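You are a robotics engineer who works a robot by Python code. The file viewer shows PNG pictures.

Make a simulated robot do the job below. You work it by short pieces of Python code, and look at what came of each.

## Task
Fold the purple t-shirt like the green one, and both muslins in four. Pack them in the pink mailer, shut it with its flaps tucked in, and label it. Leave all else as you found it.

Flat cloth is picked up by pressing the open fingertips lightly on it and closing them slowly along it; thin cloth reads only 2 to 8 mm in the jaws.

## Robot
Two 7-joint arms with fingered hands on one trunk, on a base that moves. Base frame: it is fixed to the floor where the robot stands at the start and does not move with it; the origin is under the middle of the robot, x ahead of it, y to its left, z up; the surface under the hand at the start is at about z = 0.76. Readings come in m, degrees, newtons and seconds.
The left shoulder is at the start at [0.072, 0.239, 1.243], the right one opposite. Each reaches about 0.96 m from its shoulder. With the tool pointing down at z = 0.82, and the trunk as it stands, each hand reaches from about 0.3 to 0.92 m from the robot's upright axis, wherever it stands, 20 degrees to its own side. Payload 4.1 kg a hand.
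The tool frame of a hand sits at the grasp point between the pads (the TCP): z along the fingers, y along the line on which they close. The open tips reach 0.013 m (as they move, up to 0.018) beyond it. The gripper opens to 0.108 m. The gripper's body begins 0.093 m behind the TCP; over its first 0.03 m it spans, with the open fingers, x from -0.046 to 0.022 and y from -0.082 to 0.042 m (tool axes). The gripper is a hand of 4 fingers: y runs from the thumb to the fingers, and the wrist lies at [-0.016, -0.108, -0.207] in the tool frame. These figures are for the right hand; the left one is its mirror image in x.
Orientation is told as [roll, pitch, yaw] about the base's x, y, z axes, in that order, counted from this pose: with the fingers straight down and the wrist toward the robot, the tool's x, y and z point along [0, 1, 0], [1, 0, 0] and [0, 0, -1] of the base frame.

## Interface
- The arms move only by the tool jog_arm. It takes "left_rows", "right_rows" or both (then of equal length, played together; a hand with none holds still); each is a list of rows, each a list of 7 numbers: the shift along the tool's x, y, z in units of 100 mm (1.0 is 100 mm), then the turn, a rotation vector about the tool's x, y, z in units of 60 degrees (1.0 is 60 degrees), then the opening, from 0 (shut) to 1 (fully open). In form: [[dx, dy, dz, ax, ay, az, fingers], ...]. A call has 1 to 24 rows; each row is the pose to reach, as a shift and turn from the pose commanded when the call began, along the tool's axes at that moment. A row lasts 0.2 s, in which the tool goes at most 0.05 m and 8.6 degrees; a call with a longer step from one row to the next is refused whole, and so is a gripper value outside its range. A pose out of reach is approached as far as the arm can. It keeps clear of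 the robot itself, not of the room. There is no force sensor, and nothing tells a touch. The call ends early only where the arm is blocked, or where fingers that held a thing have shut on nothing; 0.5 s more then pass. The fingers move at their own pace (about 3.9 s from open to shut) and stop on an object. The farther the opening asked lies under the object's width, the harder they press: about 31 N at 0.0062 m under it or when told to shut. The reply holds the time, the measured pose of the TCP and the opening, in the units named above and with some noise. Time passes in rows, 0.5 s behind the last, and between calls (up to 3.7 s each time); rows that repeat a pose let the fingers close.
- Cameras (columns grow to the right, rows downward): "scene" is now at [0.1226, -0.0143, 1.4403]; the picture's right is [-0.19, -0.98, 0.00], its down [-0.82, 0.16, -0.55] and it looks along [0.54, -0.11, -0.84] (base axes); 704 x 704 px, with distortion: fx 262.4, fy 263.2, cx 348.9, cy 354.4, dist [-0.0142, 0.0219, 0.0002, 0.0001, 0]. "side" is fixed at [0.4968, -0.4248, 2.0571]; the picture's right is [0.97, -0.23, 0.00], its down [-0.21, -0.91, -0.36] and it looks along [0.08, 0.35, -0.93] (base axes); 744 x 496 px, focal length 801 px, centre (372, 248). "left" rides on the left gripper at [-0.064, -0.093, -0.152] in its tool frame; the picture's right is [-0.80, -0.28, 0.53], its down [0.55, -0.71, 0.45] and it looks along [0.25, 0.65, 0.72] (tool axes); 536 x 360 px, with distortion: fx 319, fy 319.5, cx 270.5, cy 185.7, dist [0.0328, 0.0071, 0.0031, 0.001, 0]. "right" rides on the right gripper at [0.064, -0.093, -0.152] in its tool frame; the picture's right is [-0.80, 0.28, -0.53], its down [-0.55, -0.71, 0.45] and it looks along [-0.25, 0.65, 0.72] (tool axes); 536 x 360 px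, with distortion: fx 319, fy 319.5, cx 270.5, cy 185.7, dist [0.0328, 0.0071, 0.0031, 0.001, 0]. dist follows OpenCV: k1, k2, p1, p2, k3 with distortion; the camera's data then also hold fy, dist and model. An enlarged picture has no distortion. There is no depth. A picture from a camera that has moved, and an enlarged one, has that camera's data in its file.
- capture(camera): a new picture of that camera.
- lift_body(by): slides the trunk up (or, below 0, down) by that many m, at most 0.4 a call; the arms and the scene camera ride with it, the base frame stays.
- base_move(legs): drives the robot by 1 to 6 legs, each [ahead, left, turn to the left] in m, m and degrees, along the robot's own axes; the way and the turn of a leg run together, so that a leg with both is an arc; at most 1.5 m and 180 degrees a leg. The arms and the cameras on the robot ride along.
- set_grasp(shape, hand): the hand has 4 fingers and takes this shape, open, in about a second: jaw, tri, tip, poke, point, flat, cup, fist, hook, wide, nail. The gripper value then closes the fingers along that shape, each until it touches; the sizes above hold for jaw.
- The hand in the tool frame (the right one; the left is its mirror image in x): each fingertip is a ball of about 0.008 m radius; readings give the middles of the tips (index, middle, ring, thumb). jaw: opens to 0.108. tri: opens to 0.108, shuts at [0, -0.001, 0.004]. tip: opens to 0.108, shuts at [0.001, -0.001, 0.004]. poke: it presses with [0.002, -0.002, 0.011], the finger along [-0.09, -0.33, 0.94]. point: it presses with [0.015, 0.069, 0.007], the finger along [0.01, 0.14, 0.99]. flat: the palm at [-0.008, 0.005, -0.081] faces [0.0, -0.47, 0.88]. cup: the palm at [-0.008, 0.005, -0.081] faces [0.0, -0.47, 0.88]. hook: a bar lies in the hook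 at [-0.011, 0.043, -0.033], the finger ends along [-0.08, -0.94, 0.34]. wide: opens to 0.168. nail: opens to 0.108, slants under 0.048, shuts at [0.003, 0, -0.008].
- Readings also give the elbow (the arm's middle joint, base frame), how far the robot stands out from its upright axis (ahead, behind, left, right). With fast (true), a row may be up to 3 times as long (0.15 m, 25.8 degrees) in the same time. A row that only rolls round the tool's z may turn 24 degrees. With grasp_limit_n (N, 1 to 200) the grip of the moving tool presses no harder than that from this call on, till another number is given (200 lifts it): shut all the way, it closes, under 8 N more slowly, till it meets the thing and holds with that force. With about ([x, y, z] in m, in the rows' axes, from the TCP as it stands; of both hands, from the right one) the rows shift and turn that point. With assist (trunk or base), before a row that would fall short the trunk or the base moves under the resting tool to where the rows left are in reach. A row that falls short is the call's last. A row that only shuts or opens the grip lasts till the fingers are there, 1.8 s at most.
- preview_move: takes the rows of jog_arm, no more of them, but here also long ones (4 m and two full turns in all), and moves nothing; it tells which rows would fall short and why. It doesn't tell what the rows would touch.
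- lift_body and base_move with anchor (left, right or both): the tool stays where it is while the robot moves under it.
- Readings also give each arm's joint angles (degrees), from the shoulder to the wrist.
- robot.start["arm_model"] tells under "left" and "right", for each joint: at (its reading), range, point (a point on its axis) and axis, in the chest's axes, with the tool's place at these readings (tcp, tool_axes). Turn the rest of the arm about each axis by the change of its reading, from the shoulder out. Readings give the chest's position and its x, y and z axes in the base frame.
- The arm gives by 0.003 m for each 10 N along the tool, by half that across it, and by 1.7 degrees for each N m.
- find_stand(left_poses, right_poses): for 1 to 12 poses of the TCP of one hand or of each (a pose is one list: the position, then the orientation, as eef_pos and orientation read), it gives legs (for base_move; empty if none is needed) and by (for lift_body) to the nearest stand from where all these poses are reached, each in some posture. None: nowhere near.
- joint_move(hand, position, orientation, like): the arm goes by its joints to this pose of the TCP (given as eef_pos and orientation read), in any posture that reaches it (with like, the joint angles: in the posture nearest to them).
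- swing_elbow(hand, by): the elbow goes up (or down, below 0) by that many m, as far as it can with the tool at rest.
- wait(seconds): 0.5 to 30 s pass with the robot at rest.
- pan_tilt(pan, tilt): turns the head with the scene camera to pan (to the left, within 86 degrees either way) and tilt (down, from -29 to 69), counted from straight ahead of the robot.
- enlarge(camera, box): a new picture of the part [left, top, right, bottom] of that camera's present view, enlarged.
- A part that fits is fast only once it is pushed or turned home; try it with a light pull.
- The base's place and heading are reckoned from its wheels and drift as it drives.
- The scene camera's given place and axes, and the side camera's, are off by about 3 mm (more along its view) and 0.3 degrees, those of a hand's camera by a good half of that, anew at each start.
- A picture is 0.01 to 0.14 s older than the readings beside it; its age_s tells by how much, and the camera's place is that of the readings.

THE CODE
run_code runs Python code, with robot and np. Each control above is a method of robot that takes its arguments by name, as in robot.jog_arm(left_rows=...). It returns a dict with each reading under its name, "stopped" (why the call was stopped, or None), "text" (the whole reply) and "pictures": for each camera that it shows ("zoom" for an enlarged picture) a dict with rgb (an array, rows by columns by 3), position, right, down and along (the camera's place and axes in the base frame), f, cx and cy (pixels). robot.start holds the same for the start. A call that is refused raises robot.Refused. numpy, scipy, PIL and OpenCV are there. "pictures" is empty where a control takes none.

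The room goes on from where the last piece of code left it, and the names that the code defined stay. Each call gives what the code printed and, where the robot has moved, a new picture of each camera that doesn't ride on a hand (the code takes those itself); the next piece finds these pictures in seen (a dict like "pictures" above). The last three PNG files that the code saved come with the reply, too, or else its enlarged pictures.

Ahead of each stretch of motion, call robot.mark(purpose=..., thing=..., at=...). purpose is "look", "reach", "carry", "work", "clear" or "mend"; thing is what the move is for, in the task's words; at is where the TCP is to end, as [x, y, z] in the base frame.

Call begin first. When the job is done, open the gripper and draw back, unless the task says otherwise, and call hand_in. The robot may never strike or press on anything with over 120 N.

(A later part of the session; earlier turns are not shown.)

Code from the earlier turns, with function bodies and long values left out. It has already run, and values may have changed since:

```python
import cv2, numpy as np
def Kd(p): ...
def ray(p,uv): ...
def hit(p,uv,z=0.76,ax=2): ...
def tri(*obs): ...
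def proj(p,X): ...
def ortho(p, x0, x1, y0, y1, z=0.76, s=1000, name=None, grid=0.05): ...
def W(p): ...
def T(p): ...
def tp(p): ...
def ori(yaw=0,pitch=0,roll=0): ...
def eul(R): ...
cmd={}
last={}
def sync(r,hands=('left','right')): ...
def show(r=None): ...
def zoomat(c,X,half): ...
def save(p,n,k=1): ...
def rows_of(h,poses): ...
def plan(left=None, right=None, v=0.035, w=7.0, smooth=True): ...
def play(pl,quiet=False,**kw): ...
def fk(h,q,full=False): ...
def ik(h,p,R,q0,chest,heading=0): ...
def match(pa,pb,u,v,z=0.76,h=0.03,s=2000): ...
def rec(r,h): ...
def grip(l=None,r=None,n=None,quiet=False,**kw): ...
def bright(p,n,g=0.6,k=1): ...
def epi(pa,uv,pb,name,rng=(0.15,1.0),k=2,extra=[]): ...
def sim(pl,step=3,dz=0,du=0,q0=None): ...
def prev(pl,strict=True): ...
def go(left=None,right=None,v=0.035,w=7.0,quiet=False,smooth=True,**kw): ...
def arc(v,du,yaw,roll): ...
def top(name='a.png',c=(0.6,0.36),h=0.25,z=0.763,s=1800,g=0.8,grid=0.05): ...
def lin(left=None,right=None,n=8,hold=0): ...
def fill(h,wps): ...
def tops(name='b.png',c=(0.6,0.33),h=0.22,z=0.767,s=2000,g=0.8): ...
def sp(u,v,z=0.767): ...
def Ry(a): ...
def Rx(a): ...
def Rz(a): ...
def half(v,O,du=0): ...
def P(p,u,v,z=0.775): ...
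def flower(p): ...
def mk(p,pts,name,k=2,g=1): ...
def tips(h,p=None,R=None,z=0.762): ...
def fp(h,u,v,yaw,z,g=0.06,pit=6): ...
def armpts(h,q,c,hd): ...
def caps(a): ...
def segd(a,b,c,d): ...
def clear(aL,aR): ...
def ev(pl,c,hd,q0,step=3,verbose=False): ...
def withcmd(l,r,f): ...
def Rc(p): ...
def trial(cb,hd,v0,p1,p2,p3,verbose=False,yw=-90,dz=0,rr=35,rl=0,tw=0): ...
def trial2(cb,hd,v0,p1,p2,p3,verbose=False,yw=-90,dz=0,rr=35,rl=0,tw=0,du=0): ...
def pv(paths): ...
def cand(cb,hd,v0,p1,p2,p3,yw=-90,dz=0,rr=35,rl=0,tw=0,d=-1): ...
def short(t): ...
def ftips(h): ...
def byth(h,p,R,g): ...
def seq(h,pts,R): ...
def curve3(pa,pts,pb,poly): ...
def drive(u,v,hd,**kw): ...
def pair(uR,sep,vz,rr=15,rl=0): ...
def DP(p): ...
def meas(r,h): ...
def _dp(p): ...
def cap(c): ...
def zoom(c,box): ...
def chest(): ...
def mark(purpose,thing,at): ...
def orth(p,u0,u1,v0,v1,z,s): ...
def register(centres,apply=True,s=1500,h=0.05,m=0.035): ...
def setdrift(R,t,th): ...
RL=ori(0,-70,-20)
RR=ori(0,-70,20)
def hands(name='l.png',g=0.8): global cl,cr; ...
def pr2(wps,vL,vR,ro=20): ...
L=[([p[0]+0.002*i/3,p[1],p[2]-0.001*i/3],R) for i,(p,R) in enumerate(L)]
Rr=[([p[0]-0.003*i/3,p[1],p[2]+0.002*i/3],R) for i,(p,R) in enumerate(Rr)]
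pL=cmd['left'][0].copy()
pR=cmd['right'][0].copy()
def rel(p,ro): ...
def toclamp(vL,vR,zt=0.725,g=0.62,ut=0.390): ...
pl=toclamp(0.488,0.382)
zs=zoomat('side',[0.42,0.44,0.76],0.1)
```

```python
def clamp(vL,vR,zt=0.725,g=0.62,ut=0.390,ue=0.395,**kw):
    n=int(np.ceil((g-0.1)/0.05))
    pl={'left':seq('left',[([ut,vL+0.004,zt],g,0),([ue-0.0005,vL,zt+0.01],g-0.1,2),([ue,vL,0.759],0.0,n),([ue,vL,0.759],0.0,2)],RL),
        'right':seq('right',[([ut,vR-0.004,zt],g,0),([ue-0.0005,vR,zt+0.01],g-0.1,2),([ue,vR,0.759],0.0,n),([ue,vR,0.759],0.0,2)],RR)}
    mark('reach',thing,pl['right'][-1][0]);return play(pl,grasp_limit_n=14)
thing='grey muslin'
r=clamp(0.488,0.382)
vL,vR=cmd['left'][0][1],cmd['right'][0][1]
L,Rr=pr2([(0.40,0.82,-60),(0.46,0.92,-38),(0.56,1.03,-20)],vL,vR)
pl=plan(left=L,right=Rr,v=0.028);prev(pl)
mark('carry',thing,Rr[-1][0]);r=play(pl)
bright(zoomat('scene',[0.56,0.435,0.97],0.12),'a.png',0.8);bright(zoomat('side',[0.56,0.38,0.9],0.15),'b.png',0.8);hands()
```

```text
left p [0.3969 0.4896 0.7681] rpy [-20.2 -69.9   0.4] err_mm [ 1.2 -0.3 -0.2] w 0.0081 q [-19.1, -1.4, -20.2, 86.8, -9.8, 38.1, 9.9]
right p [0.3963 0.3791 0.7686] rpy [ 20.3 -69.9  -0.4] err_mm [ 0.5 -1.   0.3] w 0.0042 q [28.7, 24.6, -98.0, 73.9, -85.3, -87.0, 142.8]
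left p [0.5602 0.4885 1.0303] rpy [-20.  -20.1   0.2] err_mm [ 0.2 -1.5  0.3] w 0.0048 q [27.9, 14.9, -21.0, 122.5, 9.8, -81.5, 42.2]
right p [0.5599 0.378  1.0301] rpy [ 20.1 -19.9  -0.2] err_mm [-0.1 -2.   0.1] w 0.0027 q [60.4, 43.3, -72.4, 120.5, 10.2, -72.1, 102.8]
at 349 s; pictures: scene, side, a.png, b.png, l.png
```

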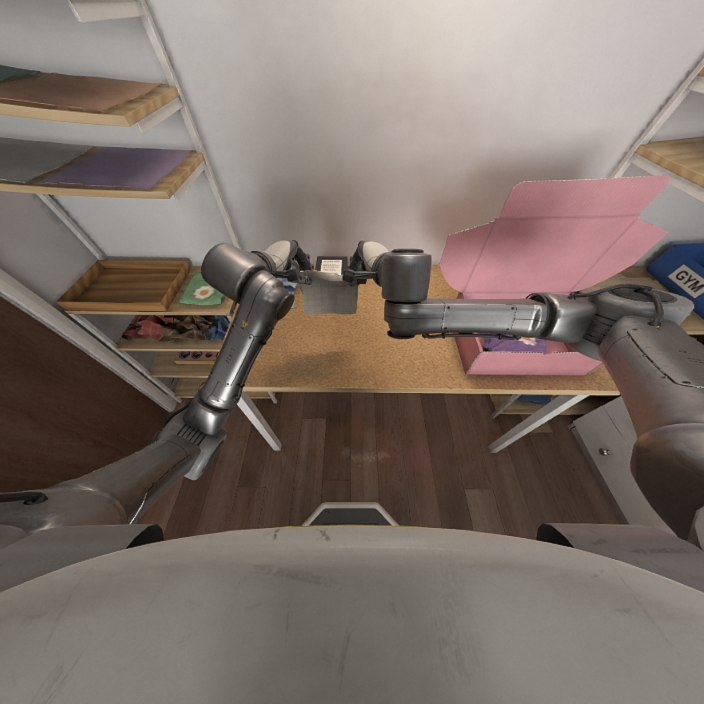

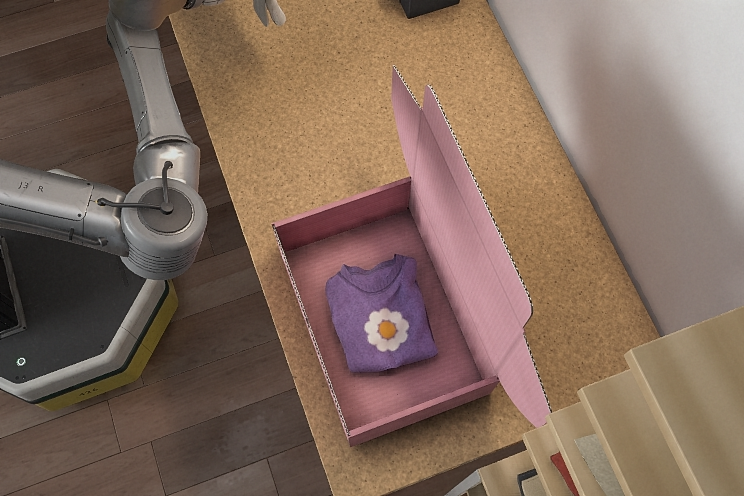

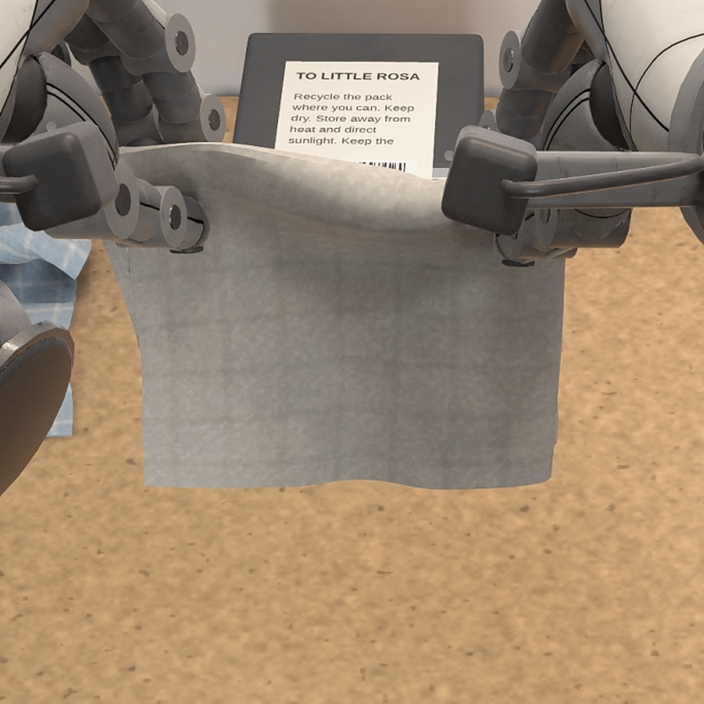

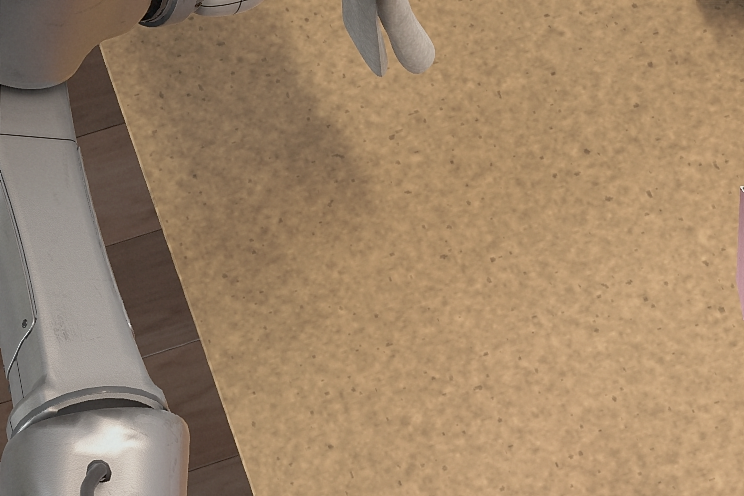

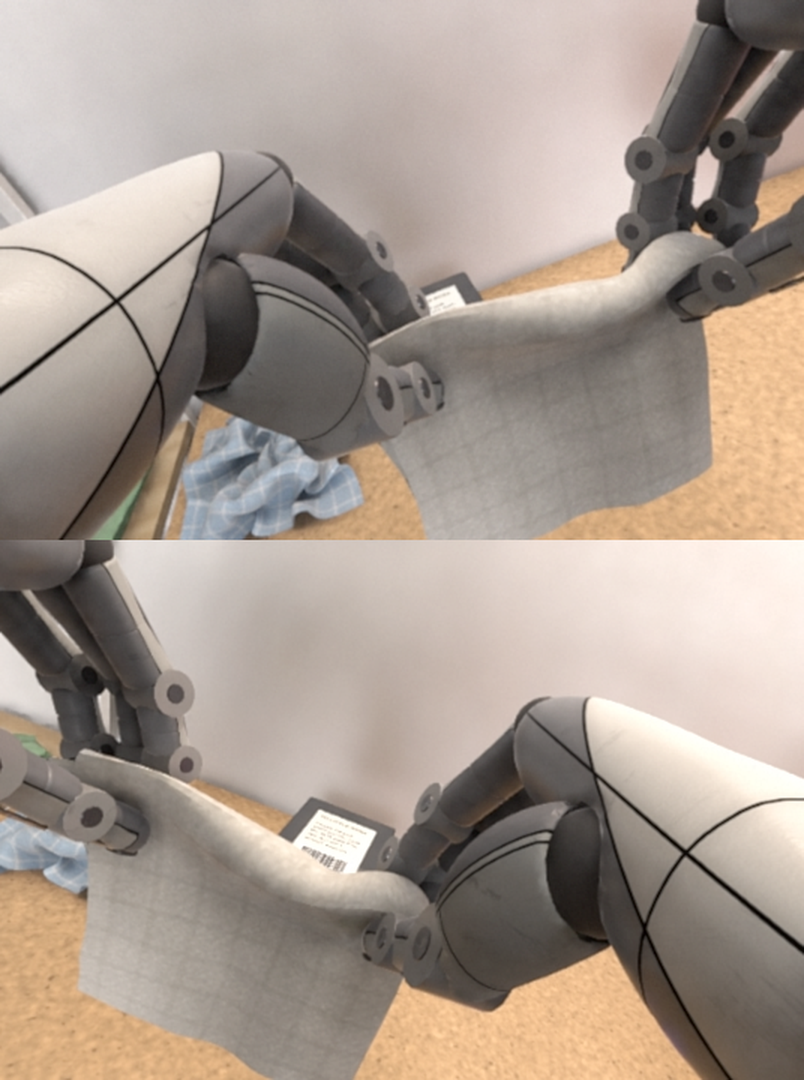

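```python
ps=cap('scene');print('drawers foot',hit(ps,(571,421),0),hit(ps,(640,520),0),'elbow',DP(T(np.array(last['right_elbow']))))
mark('carry',thing,[0.56,-0.11,1.03])
r=drive(-0.09,-0.11,0);show()
register([(0.92,0.30),(0.78,0.33),(0.93,0.2),(0.60,0.35),(0.5,0.3),(0.74,0.42)])
show();top('a.png',c=(0.58,-0.14),h=0.25,z=0.80,s=1600)
```

```text
drawers foot [ 0.6281 -0.8835 -0.    ] [ 0.1671 -0.95    0.    ] elbow [ 0.3162 -0.037   1.136 ]
None (array([-0.0888, -0.104 ,  1.2436]), np.float64(-0.37836358118577074))
left p [ 0.5642 -0.0077  1.0299] rpy [-20.  -20.1  -1.2] err_mm [0. 0. 0.] w 0.0048 q [27.8, 14.9, -21.0, 122.4, 9.7, -81.4, 42.1]
right p [ 0.5612 -0.1183  1.0298] rpy [ 20.1 -20.   -1.5] err_mm [0. 0. 0.] w 0.0024 q [60.4, 43.3, -72.5, 120.5, 10.1, -72.1, 102.9]
(0.92, 0.3) 0.12 [ 0.0277 -0.003 ]
(0.78, 0.33) 0.15 [ 0.001 -0.005]
(0.93, 0.2) 0.13 [-0.021  -0.0117]
(0.6, 0.35) 0.44 [ 0.001  -0.0057]
(0.5, 0.3) 0.13 [-0.0163 -0.0323]
(0.74, 0.42) 0.93 [ 0.0003 -0.005 ]
th 0.33 shift [ 0.0007 -0.0053]
left p [ 0.5672 -0.0136  1.0299] rpy [-20.  -20.1  -0.9] err_mm [0. 0. 0.] w 0.0048 q [27.8, 14.9, -21.0, 122.4, 9.7, -81.4, 42.1]
right p [ 0.5647 -0.1243  1.0298] rpy [ 20.1 -20.   -1.2] err_mm [0. 0. 0.] w 0.0024 q [60.4, 43.3, -72.5, 120.5, 10.1, -72.1, 102.9]
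at 354 s; pictures: scene, side, a.png
```

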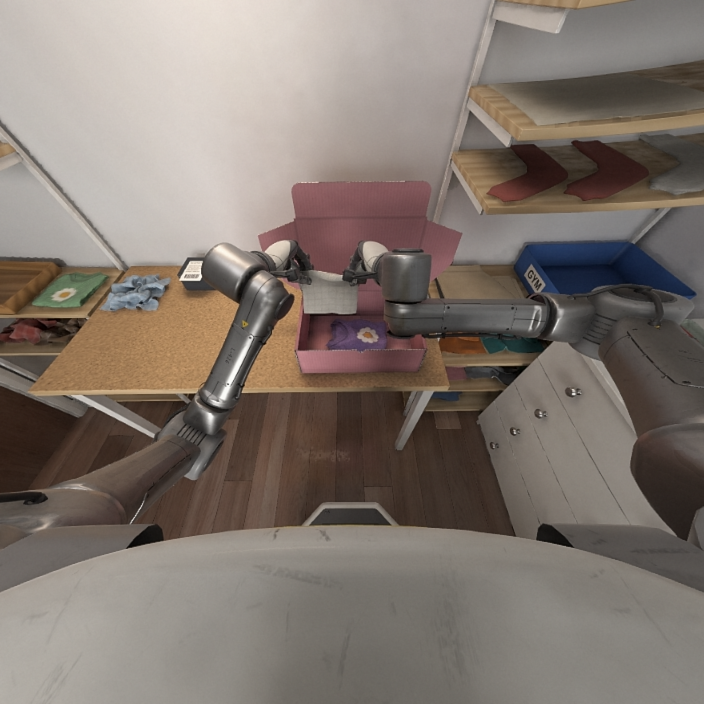

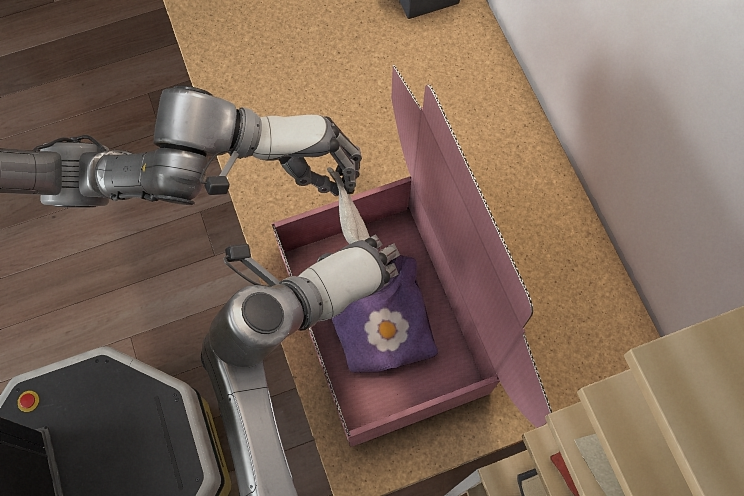

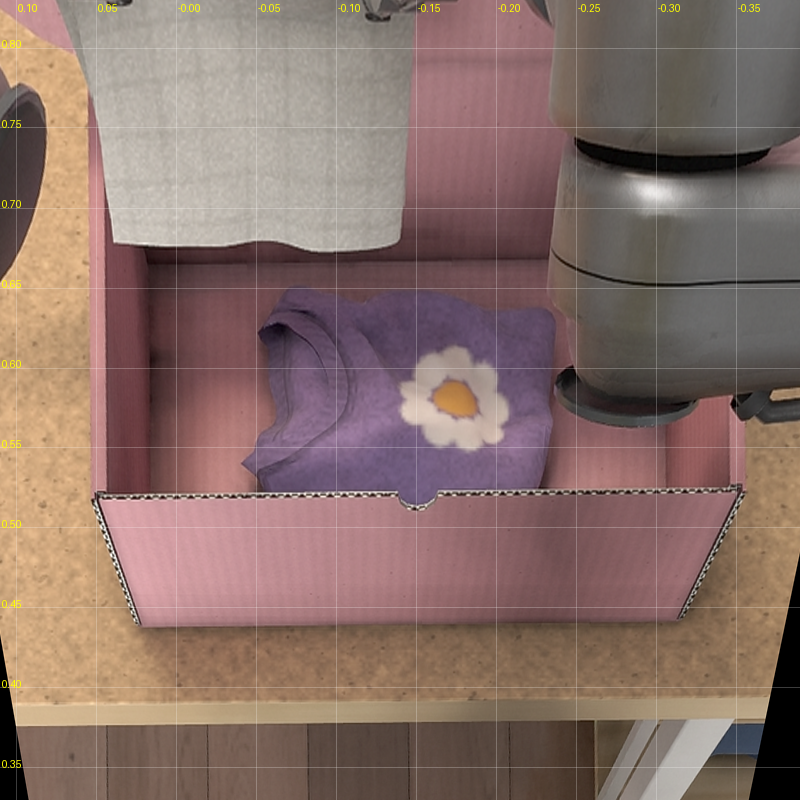

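```python
L,Rr=pr2([(0.632,0.975,-22),(0.636,0.945,-22),(0.61,0.905,-20),(0.568,0.86,-12),(0.538,0.832,-3)],-0.090,-0.200)
pl=plan(left=L,right=Rr,v=[0.028,0.02,0.018,0.018,0.015]);prev(pl)
mark('carry',thing,Rr[-1][0]);r=play(pl)
tops('b.png',c=(0.58,-0.14),h=0.2,z=0.81,s=1800);bright(zoomat('scene',[0.58,-0.145,0.83],0.17),'a.png',0.7);hands()
```

```text
left p [ 0.5377 -0.0901  0.8318] rpy [-19.7  -3.    0.2] err_mm [-0.3 -0.1 -0.2] w 0.0048 q [21.8, 11.7, -35.8, 103.6, 5.9, -71.6, 53.4]
right p [ 0.5384 -0.1999  0.8317] rpy [20.1 -3.   0.1] err_mm [ 0.4  0.1 -0.3] w 0.0027 q [46.9, 47.1, -77.5, 108.7, 13.5, -51.8, 100.1]
at 358 s; pictures: scene, side, b.png, a.png, l.png
```

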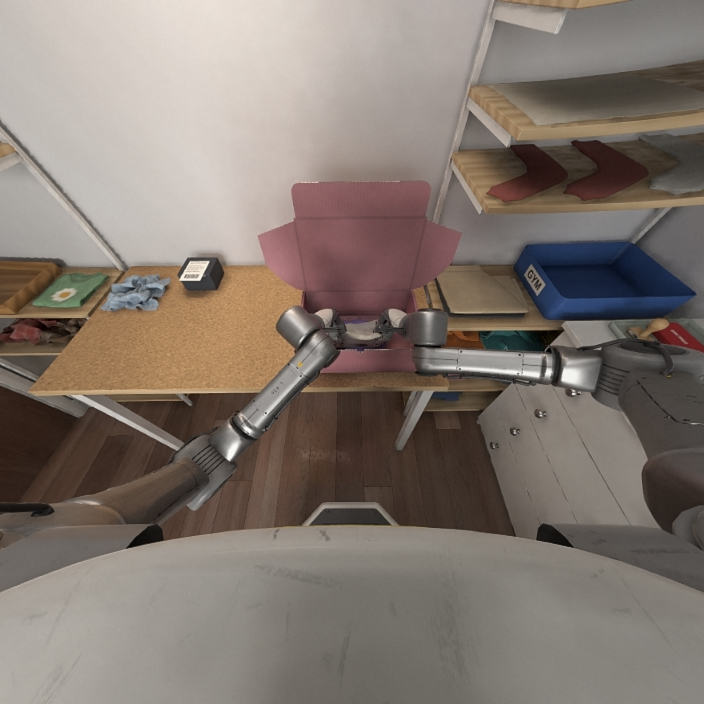

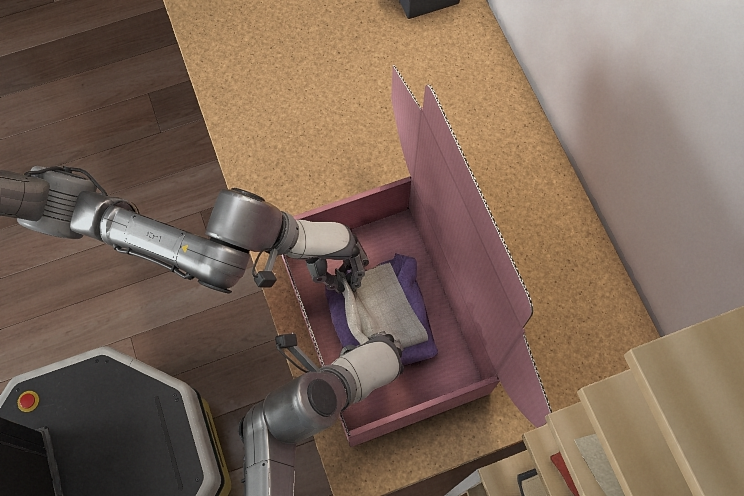

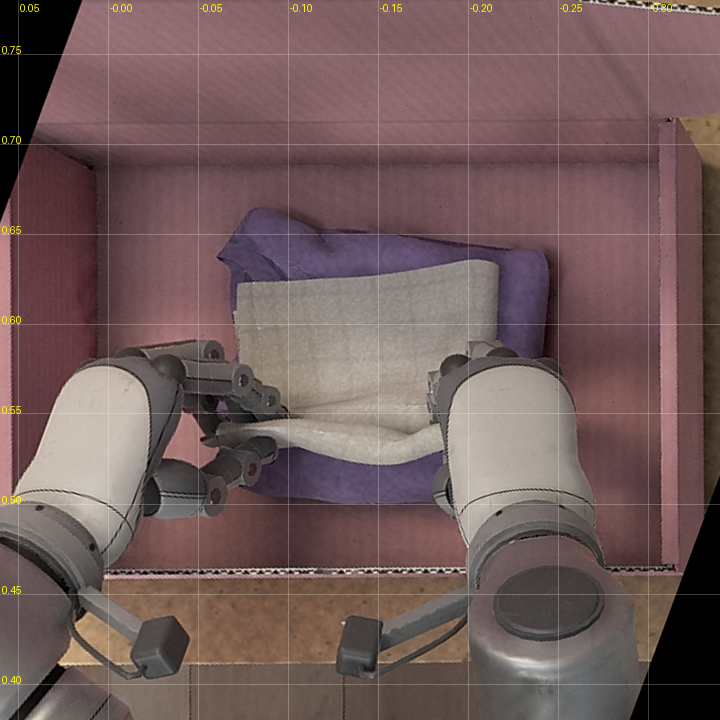

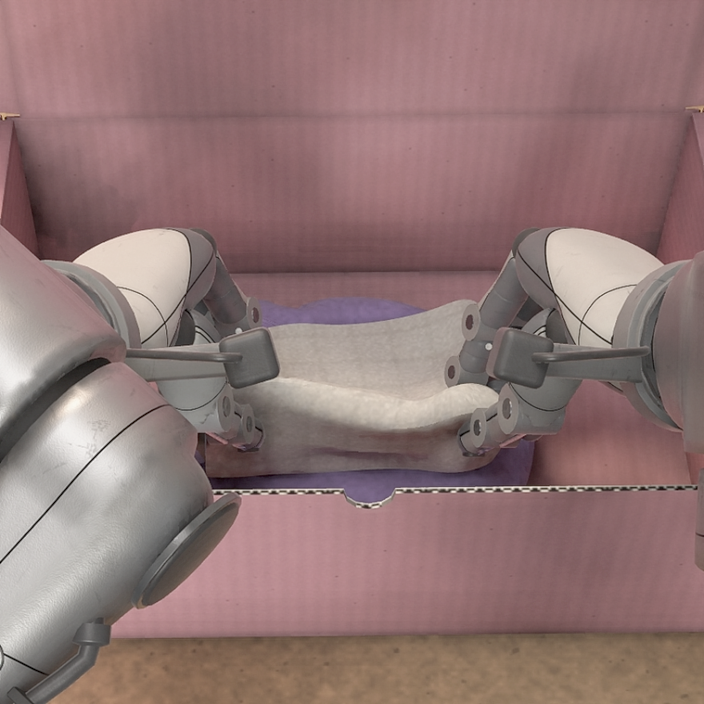

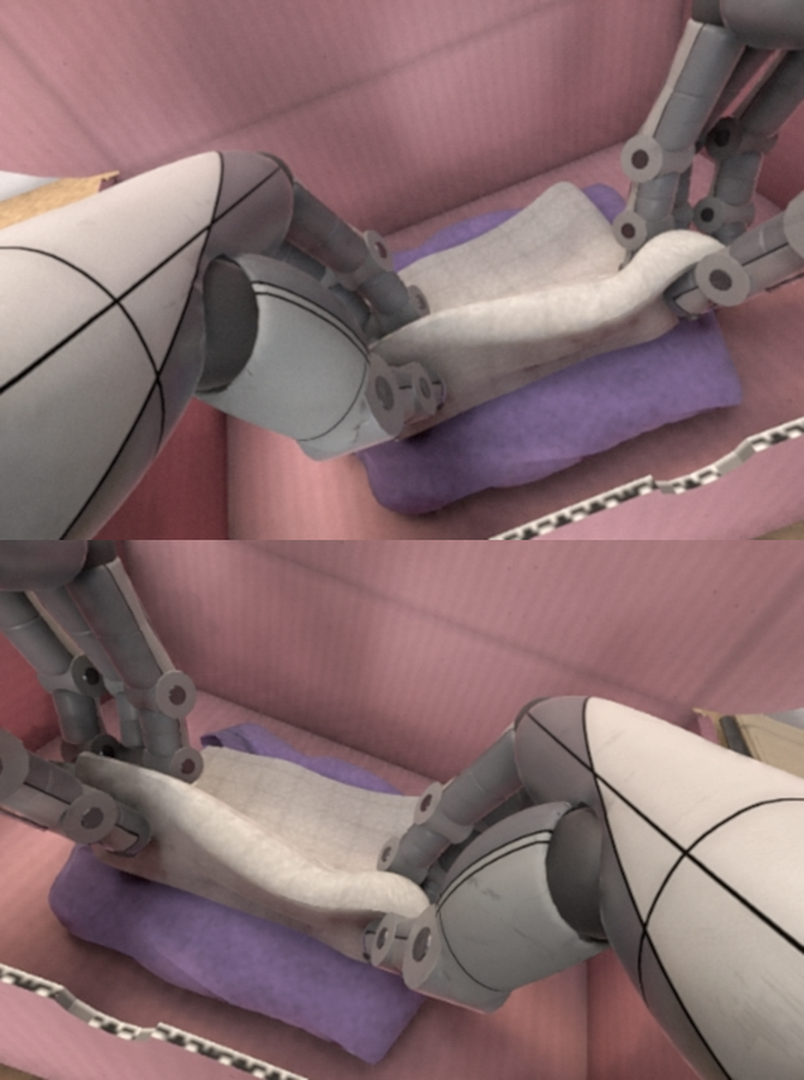

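```python
def rel(v,s):
    return [([0.526,v,0.827],ori(0,14,-20*s),0.05),([0.524,v+0.004*s,0.827],ori(0,17,-18*s),0.22),([0.523,v+0.03*s,0.838],ori(0,17,-10*s),0.25),([0.53,v+0.036*s,0.94],ori(0,5,-8*s),0.2)]
pl=plan(left=rel(-0.090,1),right=rel(-0.200,-1),v=[0.006,0.01,0.01,0.028]);prev(pl)
mark('clear',thing,pl['right'][-1][0]);r=play(pl)
tops('b.png',c=(0.58,-0.14),h=0.2,z=0.81,s=1800);bright(zoomat('scene',[0.58,-0.145,0.83],0.17),'a.png',0.7);hands()
```

```text
left p [ 0.5301 -0.0546  0.9401] rpy [-7.8  5.1  0.1] err_mm [ 0.1 -0.6  0.1] w 0.0225 q [36.0, 16.2, -34.5, 112.4, 17.1, -101.5, 54.4]
right p [ 0.5295 -0.2361  0.9398] rpy [8.1 5.  0.2] err_mm [-0.5 -0.1 -0.2] w 0.0228 q [67.1, 55.6, -82.2, 120.6, 40.8, -66.8, 93.9]
at 362 s; pictures: scene, side, b.png, a.png, l.png
```

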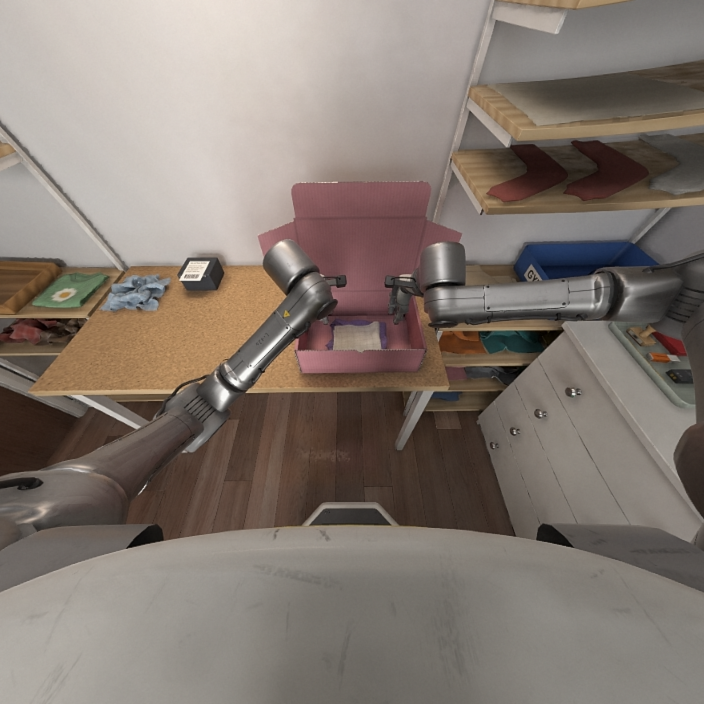

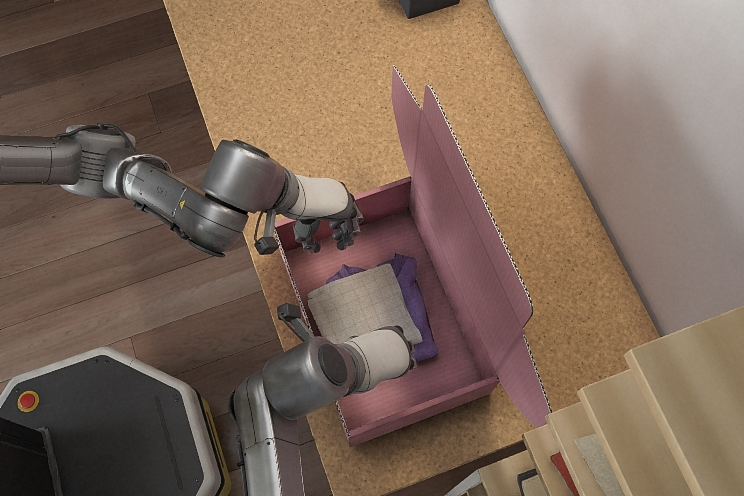

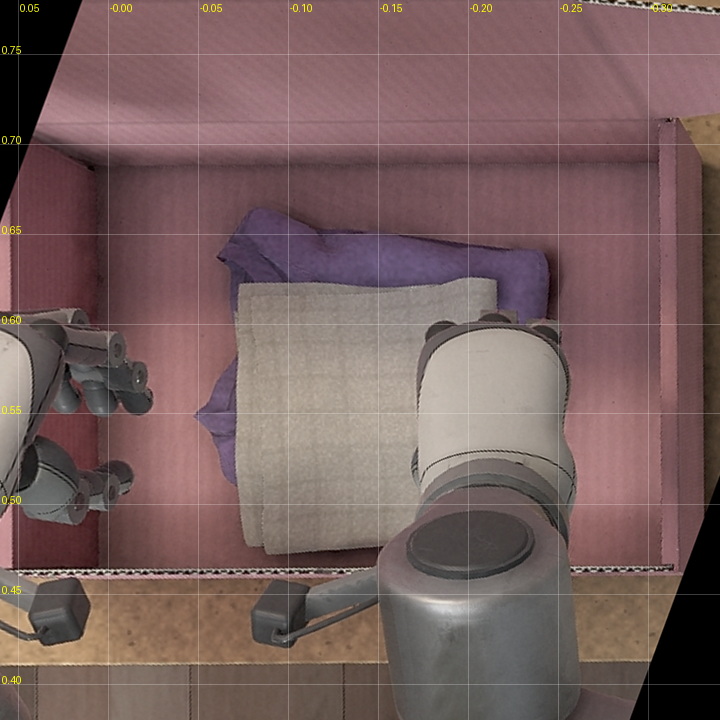

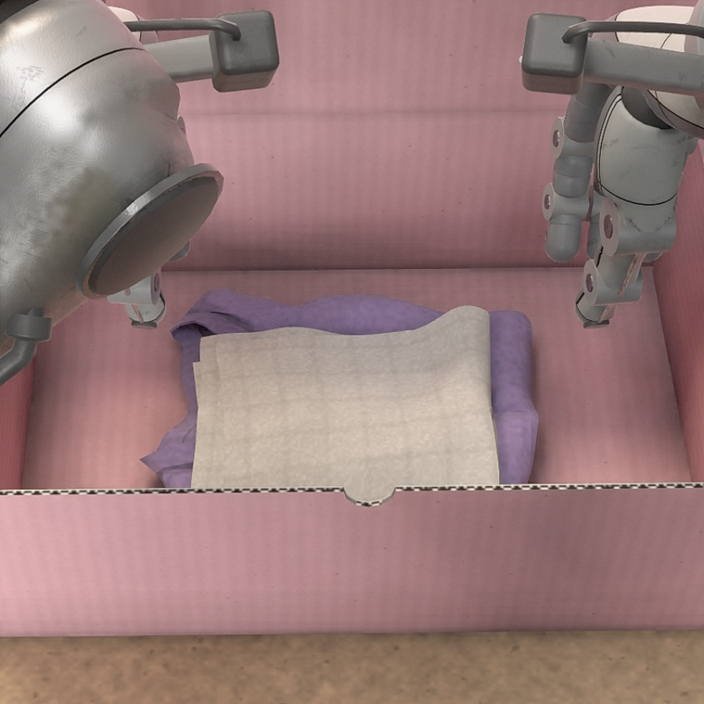

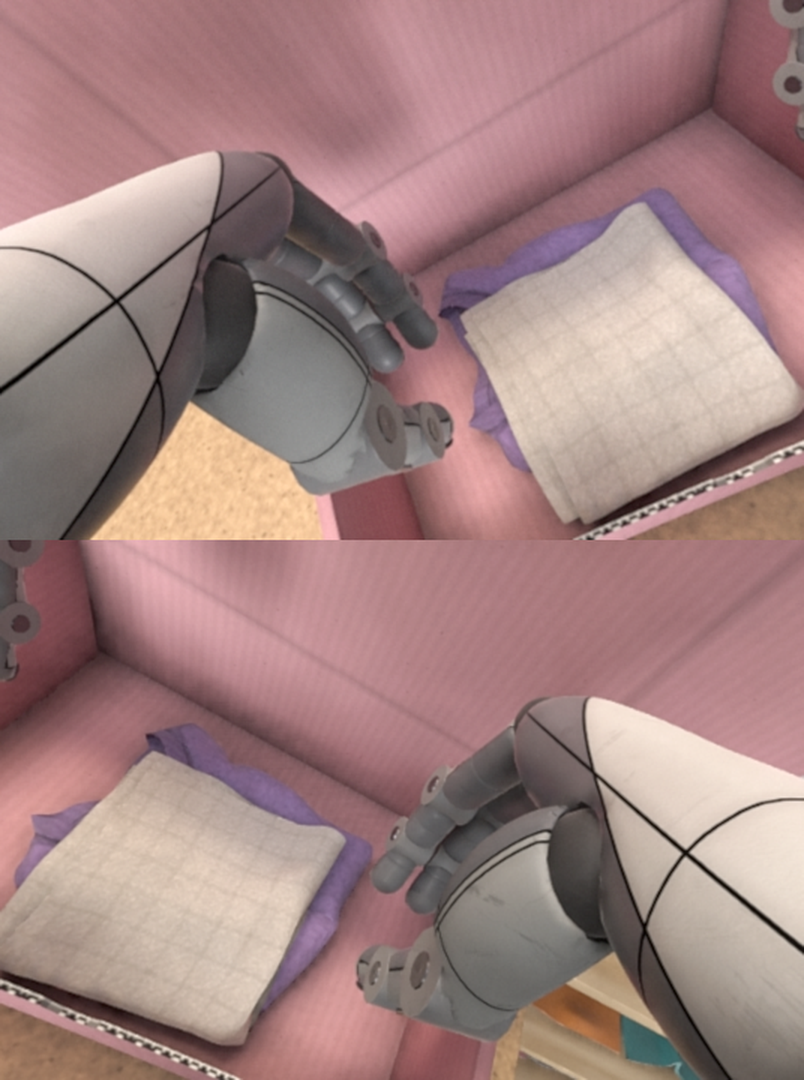

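```python
w1=fp('right',0.565,-0.14,0,0.835,pit=3);w2=fp('right',0.567,-0.138,0,0.800,pit=3)
pl=plan(left=[([0.50,0.06,0.95],ori(0,5,-5),0.1),([0.49,0.10,0.95],ori(0,5,0),0.06)],right=[([0.548,-0.165,0.89],ori(0,3,2),0.08),w1,w2],v=[0.025,0.02,0.01]) if False else None
pr__=plan(right=[([0.548,-0.175,0.89],ori(0,3,2),0.08),w1,w2],v=[0.025,0.02,0.01])
N=len(pr__['right']);pl=dict(pr__);pl['left']=lin(left=([0.50,0.07,0.96],ori(0,5,0),0.06),n=6,hold=N-6)['left']
prev(pl);mark('work',thing,w2[0]);r=play(pl)
tops('b.png',c=(0.58,-0.14),h=0.2,z=0.80,s=1800);hands()
```

```text
left p [0.4994 0.0706 0.96  ] rpy [ 0.1  5.2 -0.2] err_mm [-0.6  0.6 -0. ] w 0.0072 q [31.2, 28.2, -28.1, 123.8, 22.5, -108.0, 47.2]
right p [ 0.5561 -0.1378  0.8002] rpy [0.2 3.  0.1] err_mm [0.2 0.2 0.2] w 0.0063 q [63.2, 31.3, -91.0, 96.6, 28.4, -68.5, 97.0]
at 366 s; pictures: scene, side, b.png, l.png
```

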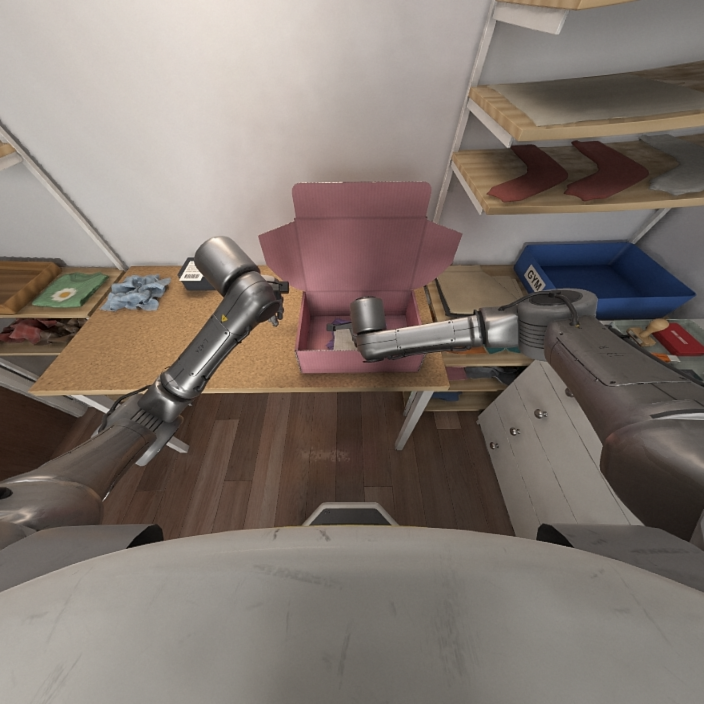

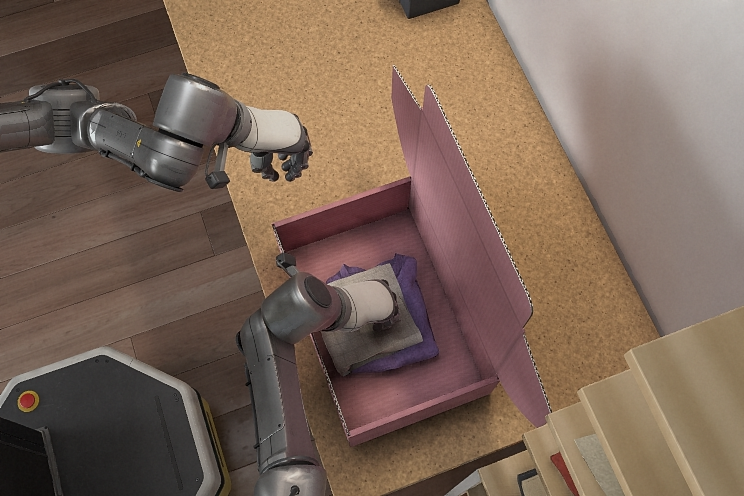

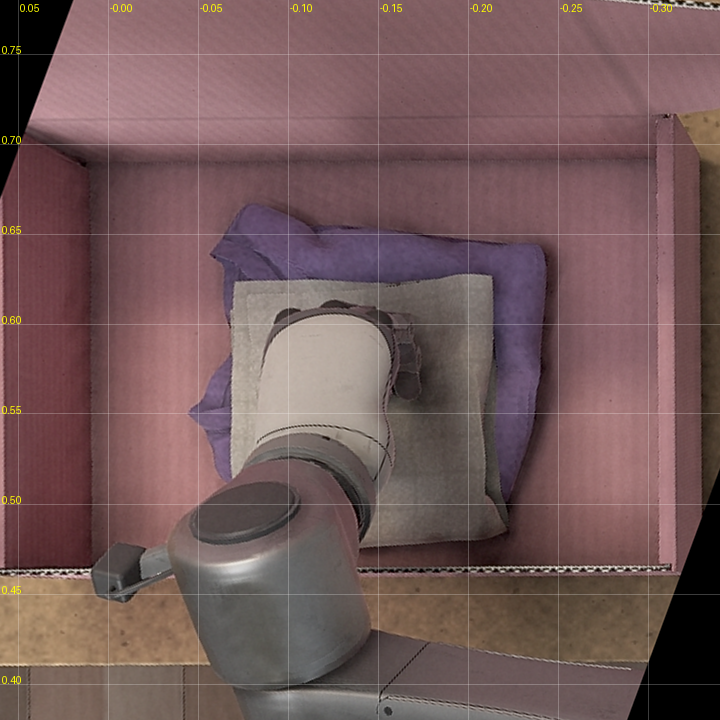

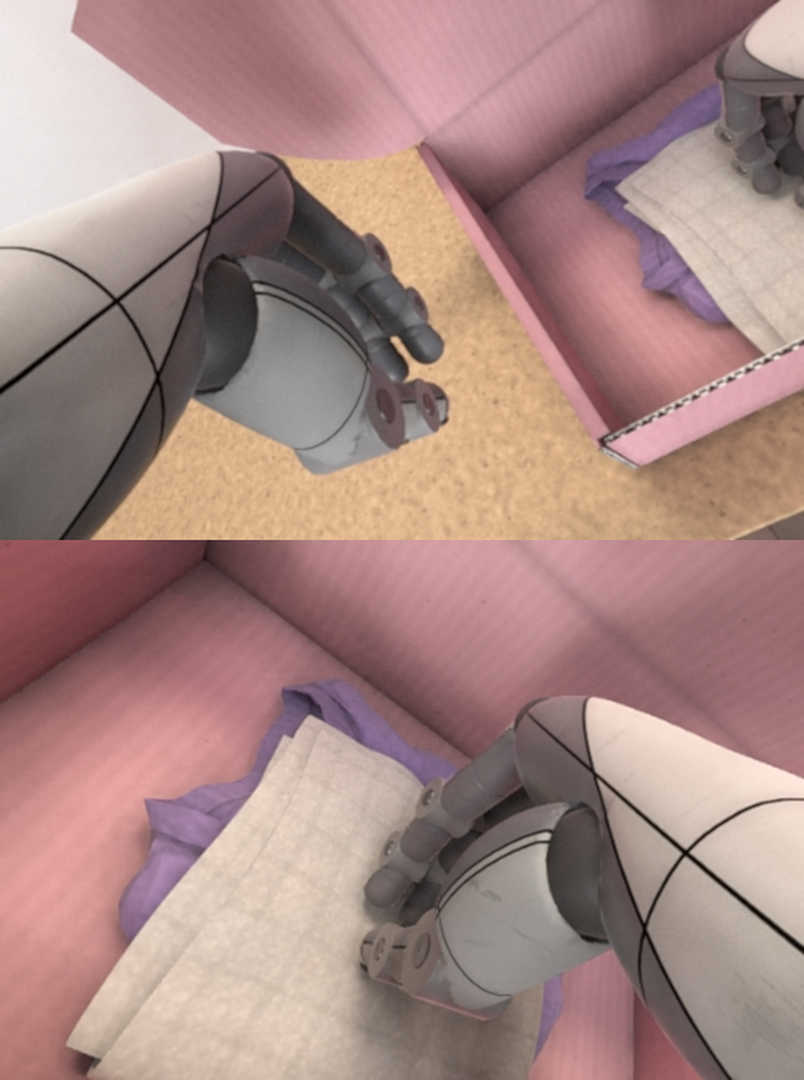

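```python
p=cmd['right'][0].copy()
r=play(lin(right=([p[0],p[1],0.789],),n=3))
e=meas(last,'right')[0][2]-cmd['right'][0][2];print('deflection',e)
hands();tops('b.png',c=(0.58,-0.14),h=0.2,z=0.80,s=1800)
```

```text
left p [0.4991 0.0706 0.9601] rpy [ 0.1  5.1 -0.2] err_mm [-0.9  0.6  0.1] w 0.0072 q [31.2, 28.2, -28.1, 123.7, 22.5, -107.9, 47.2]
right p [ 0.5564 -0.1379  0.792 ] rpy [0.2 2.8 0.1] err_mm [0.4 0.1 3. ] w 0.0069 q [62.5, 30.8, -91.1, 95.4, 27.5, -67.8, 97.0]
deflection 0.0029999999999998916
at 367 s; pictures: scene, side, l.png, b.png
```

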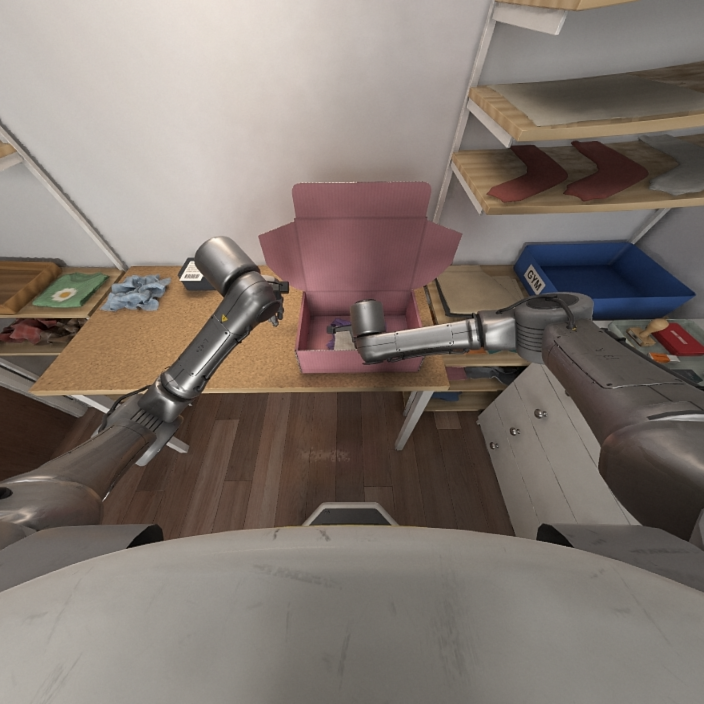

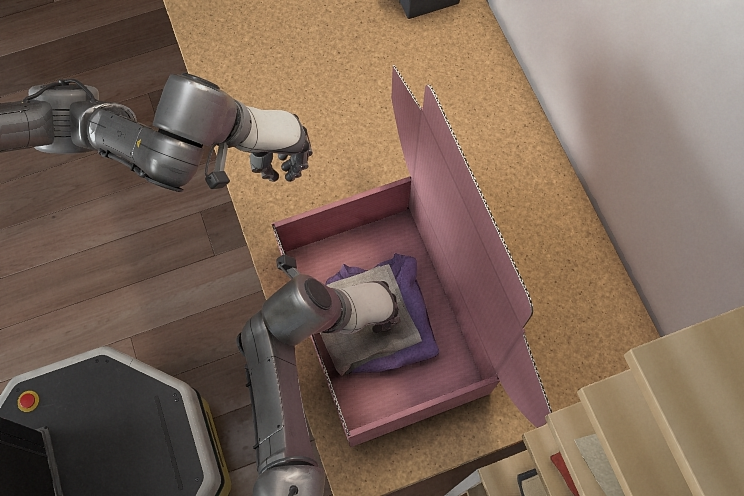

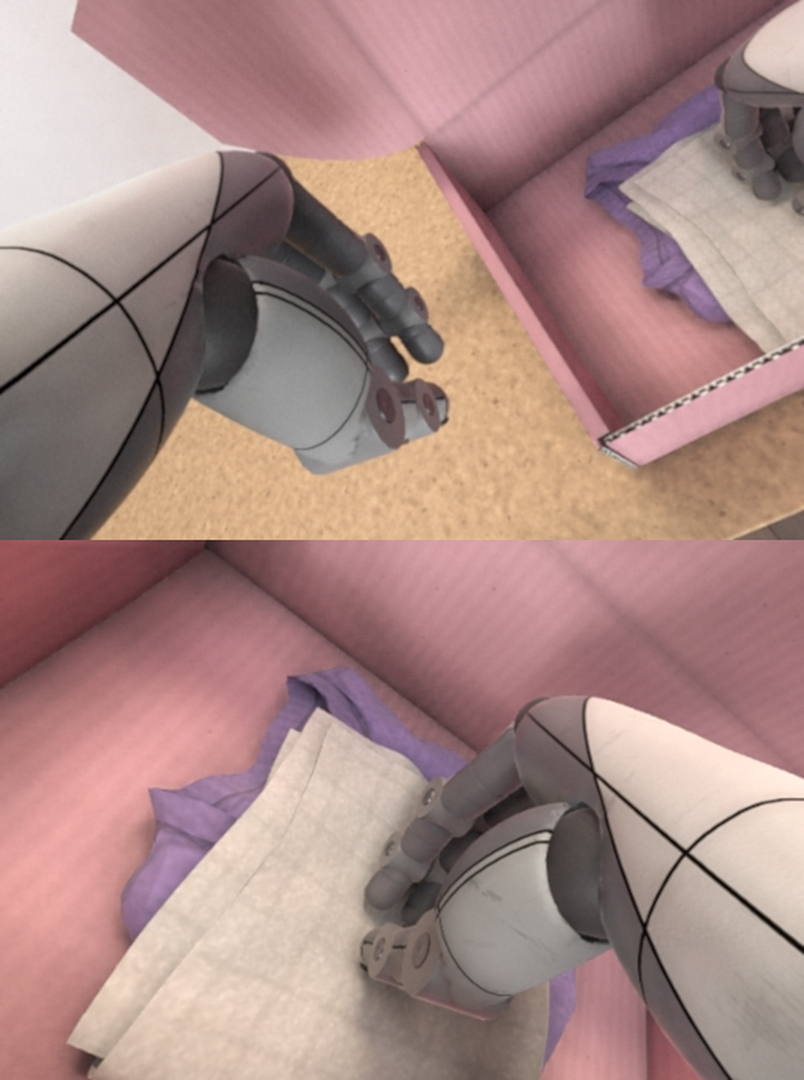

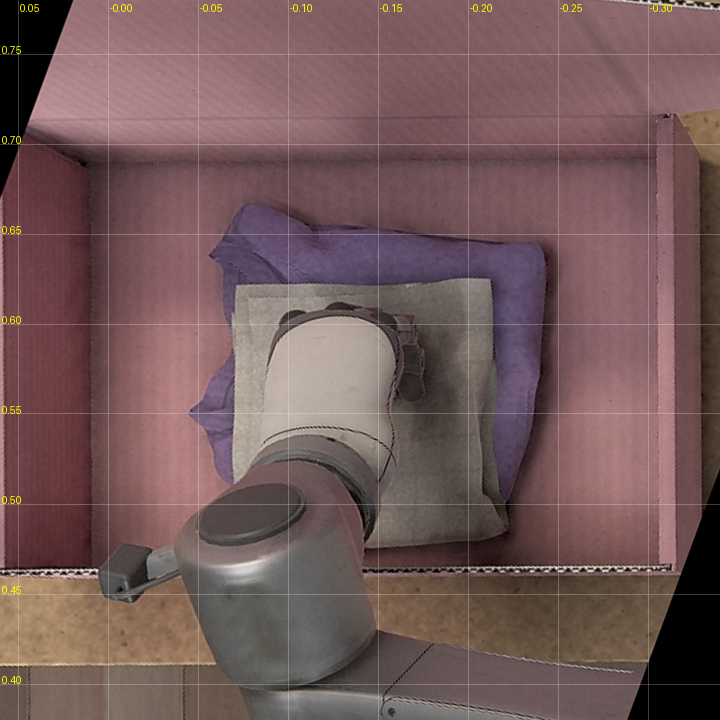

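```python
p=cmd['right'][0].copy()
r=play(lin(right=([p[0]+0.016,p[1],0.7905],),n=4))
hands();tops('b.png',c=(0.58,-0.14),h=0.2,z=0.80,s=1800)
```

```text
left p [0.4991 0.0707 0.9601] rpy [ 0.1  5.2 -0.2] err_mm [-0.9  0.7  0.1] w 0.0072 q [31.3, 28.2, -28.1, 123.7, 22.5, -107.9, 47.2]
right p [ 0.572  -0.1375  0.7927] rpy [0.2 2.9 0.1] err_mm [0.1 0.5 2.2] w 0.006 q [63.0, 30.0, -90.5, 92.4, 28.9, -66.1, 95.2]
at 369 s; pictures: scene, side, l.png, b.png
```

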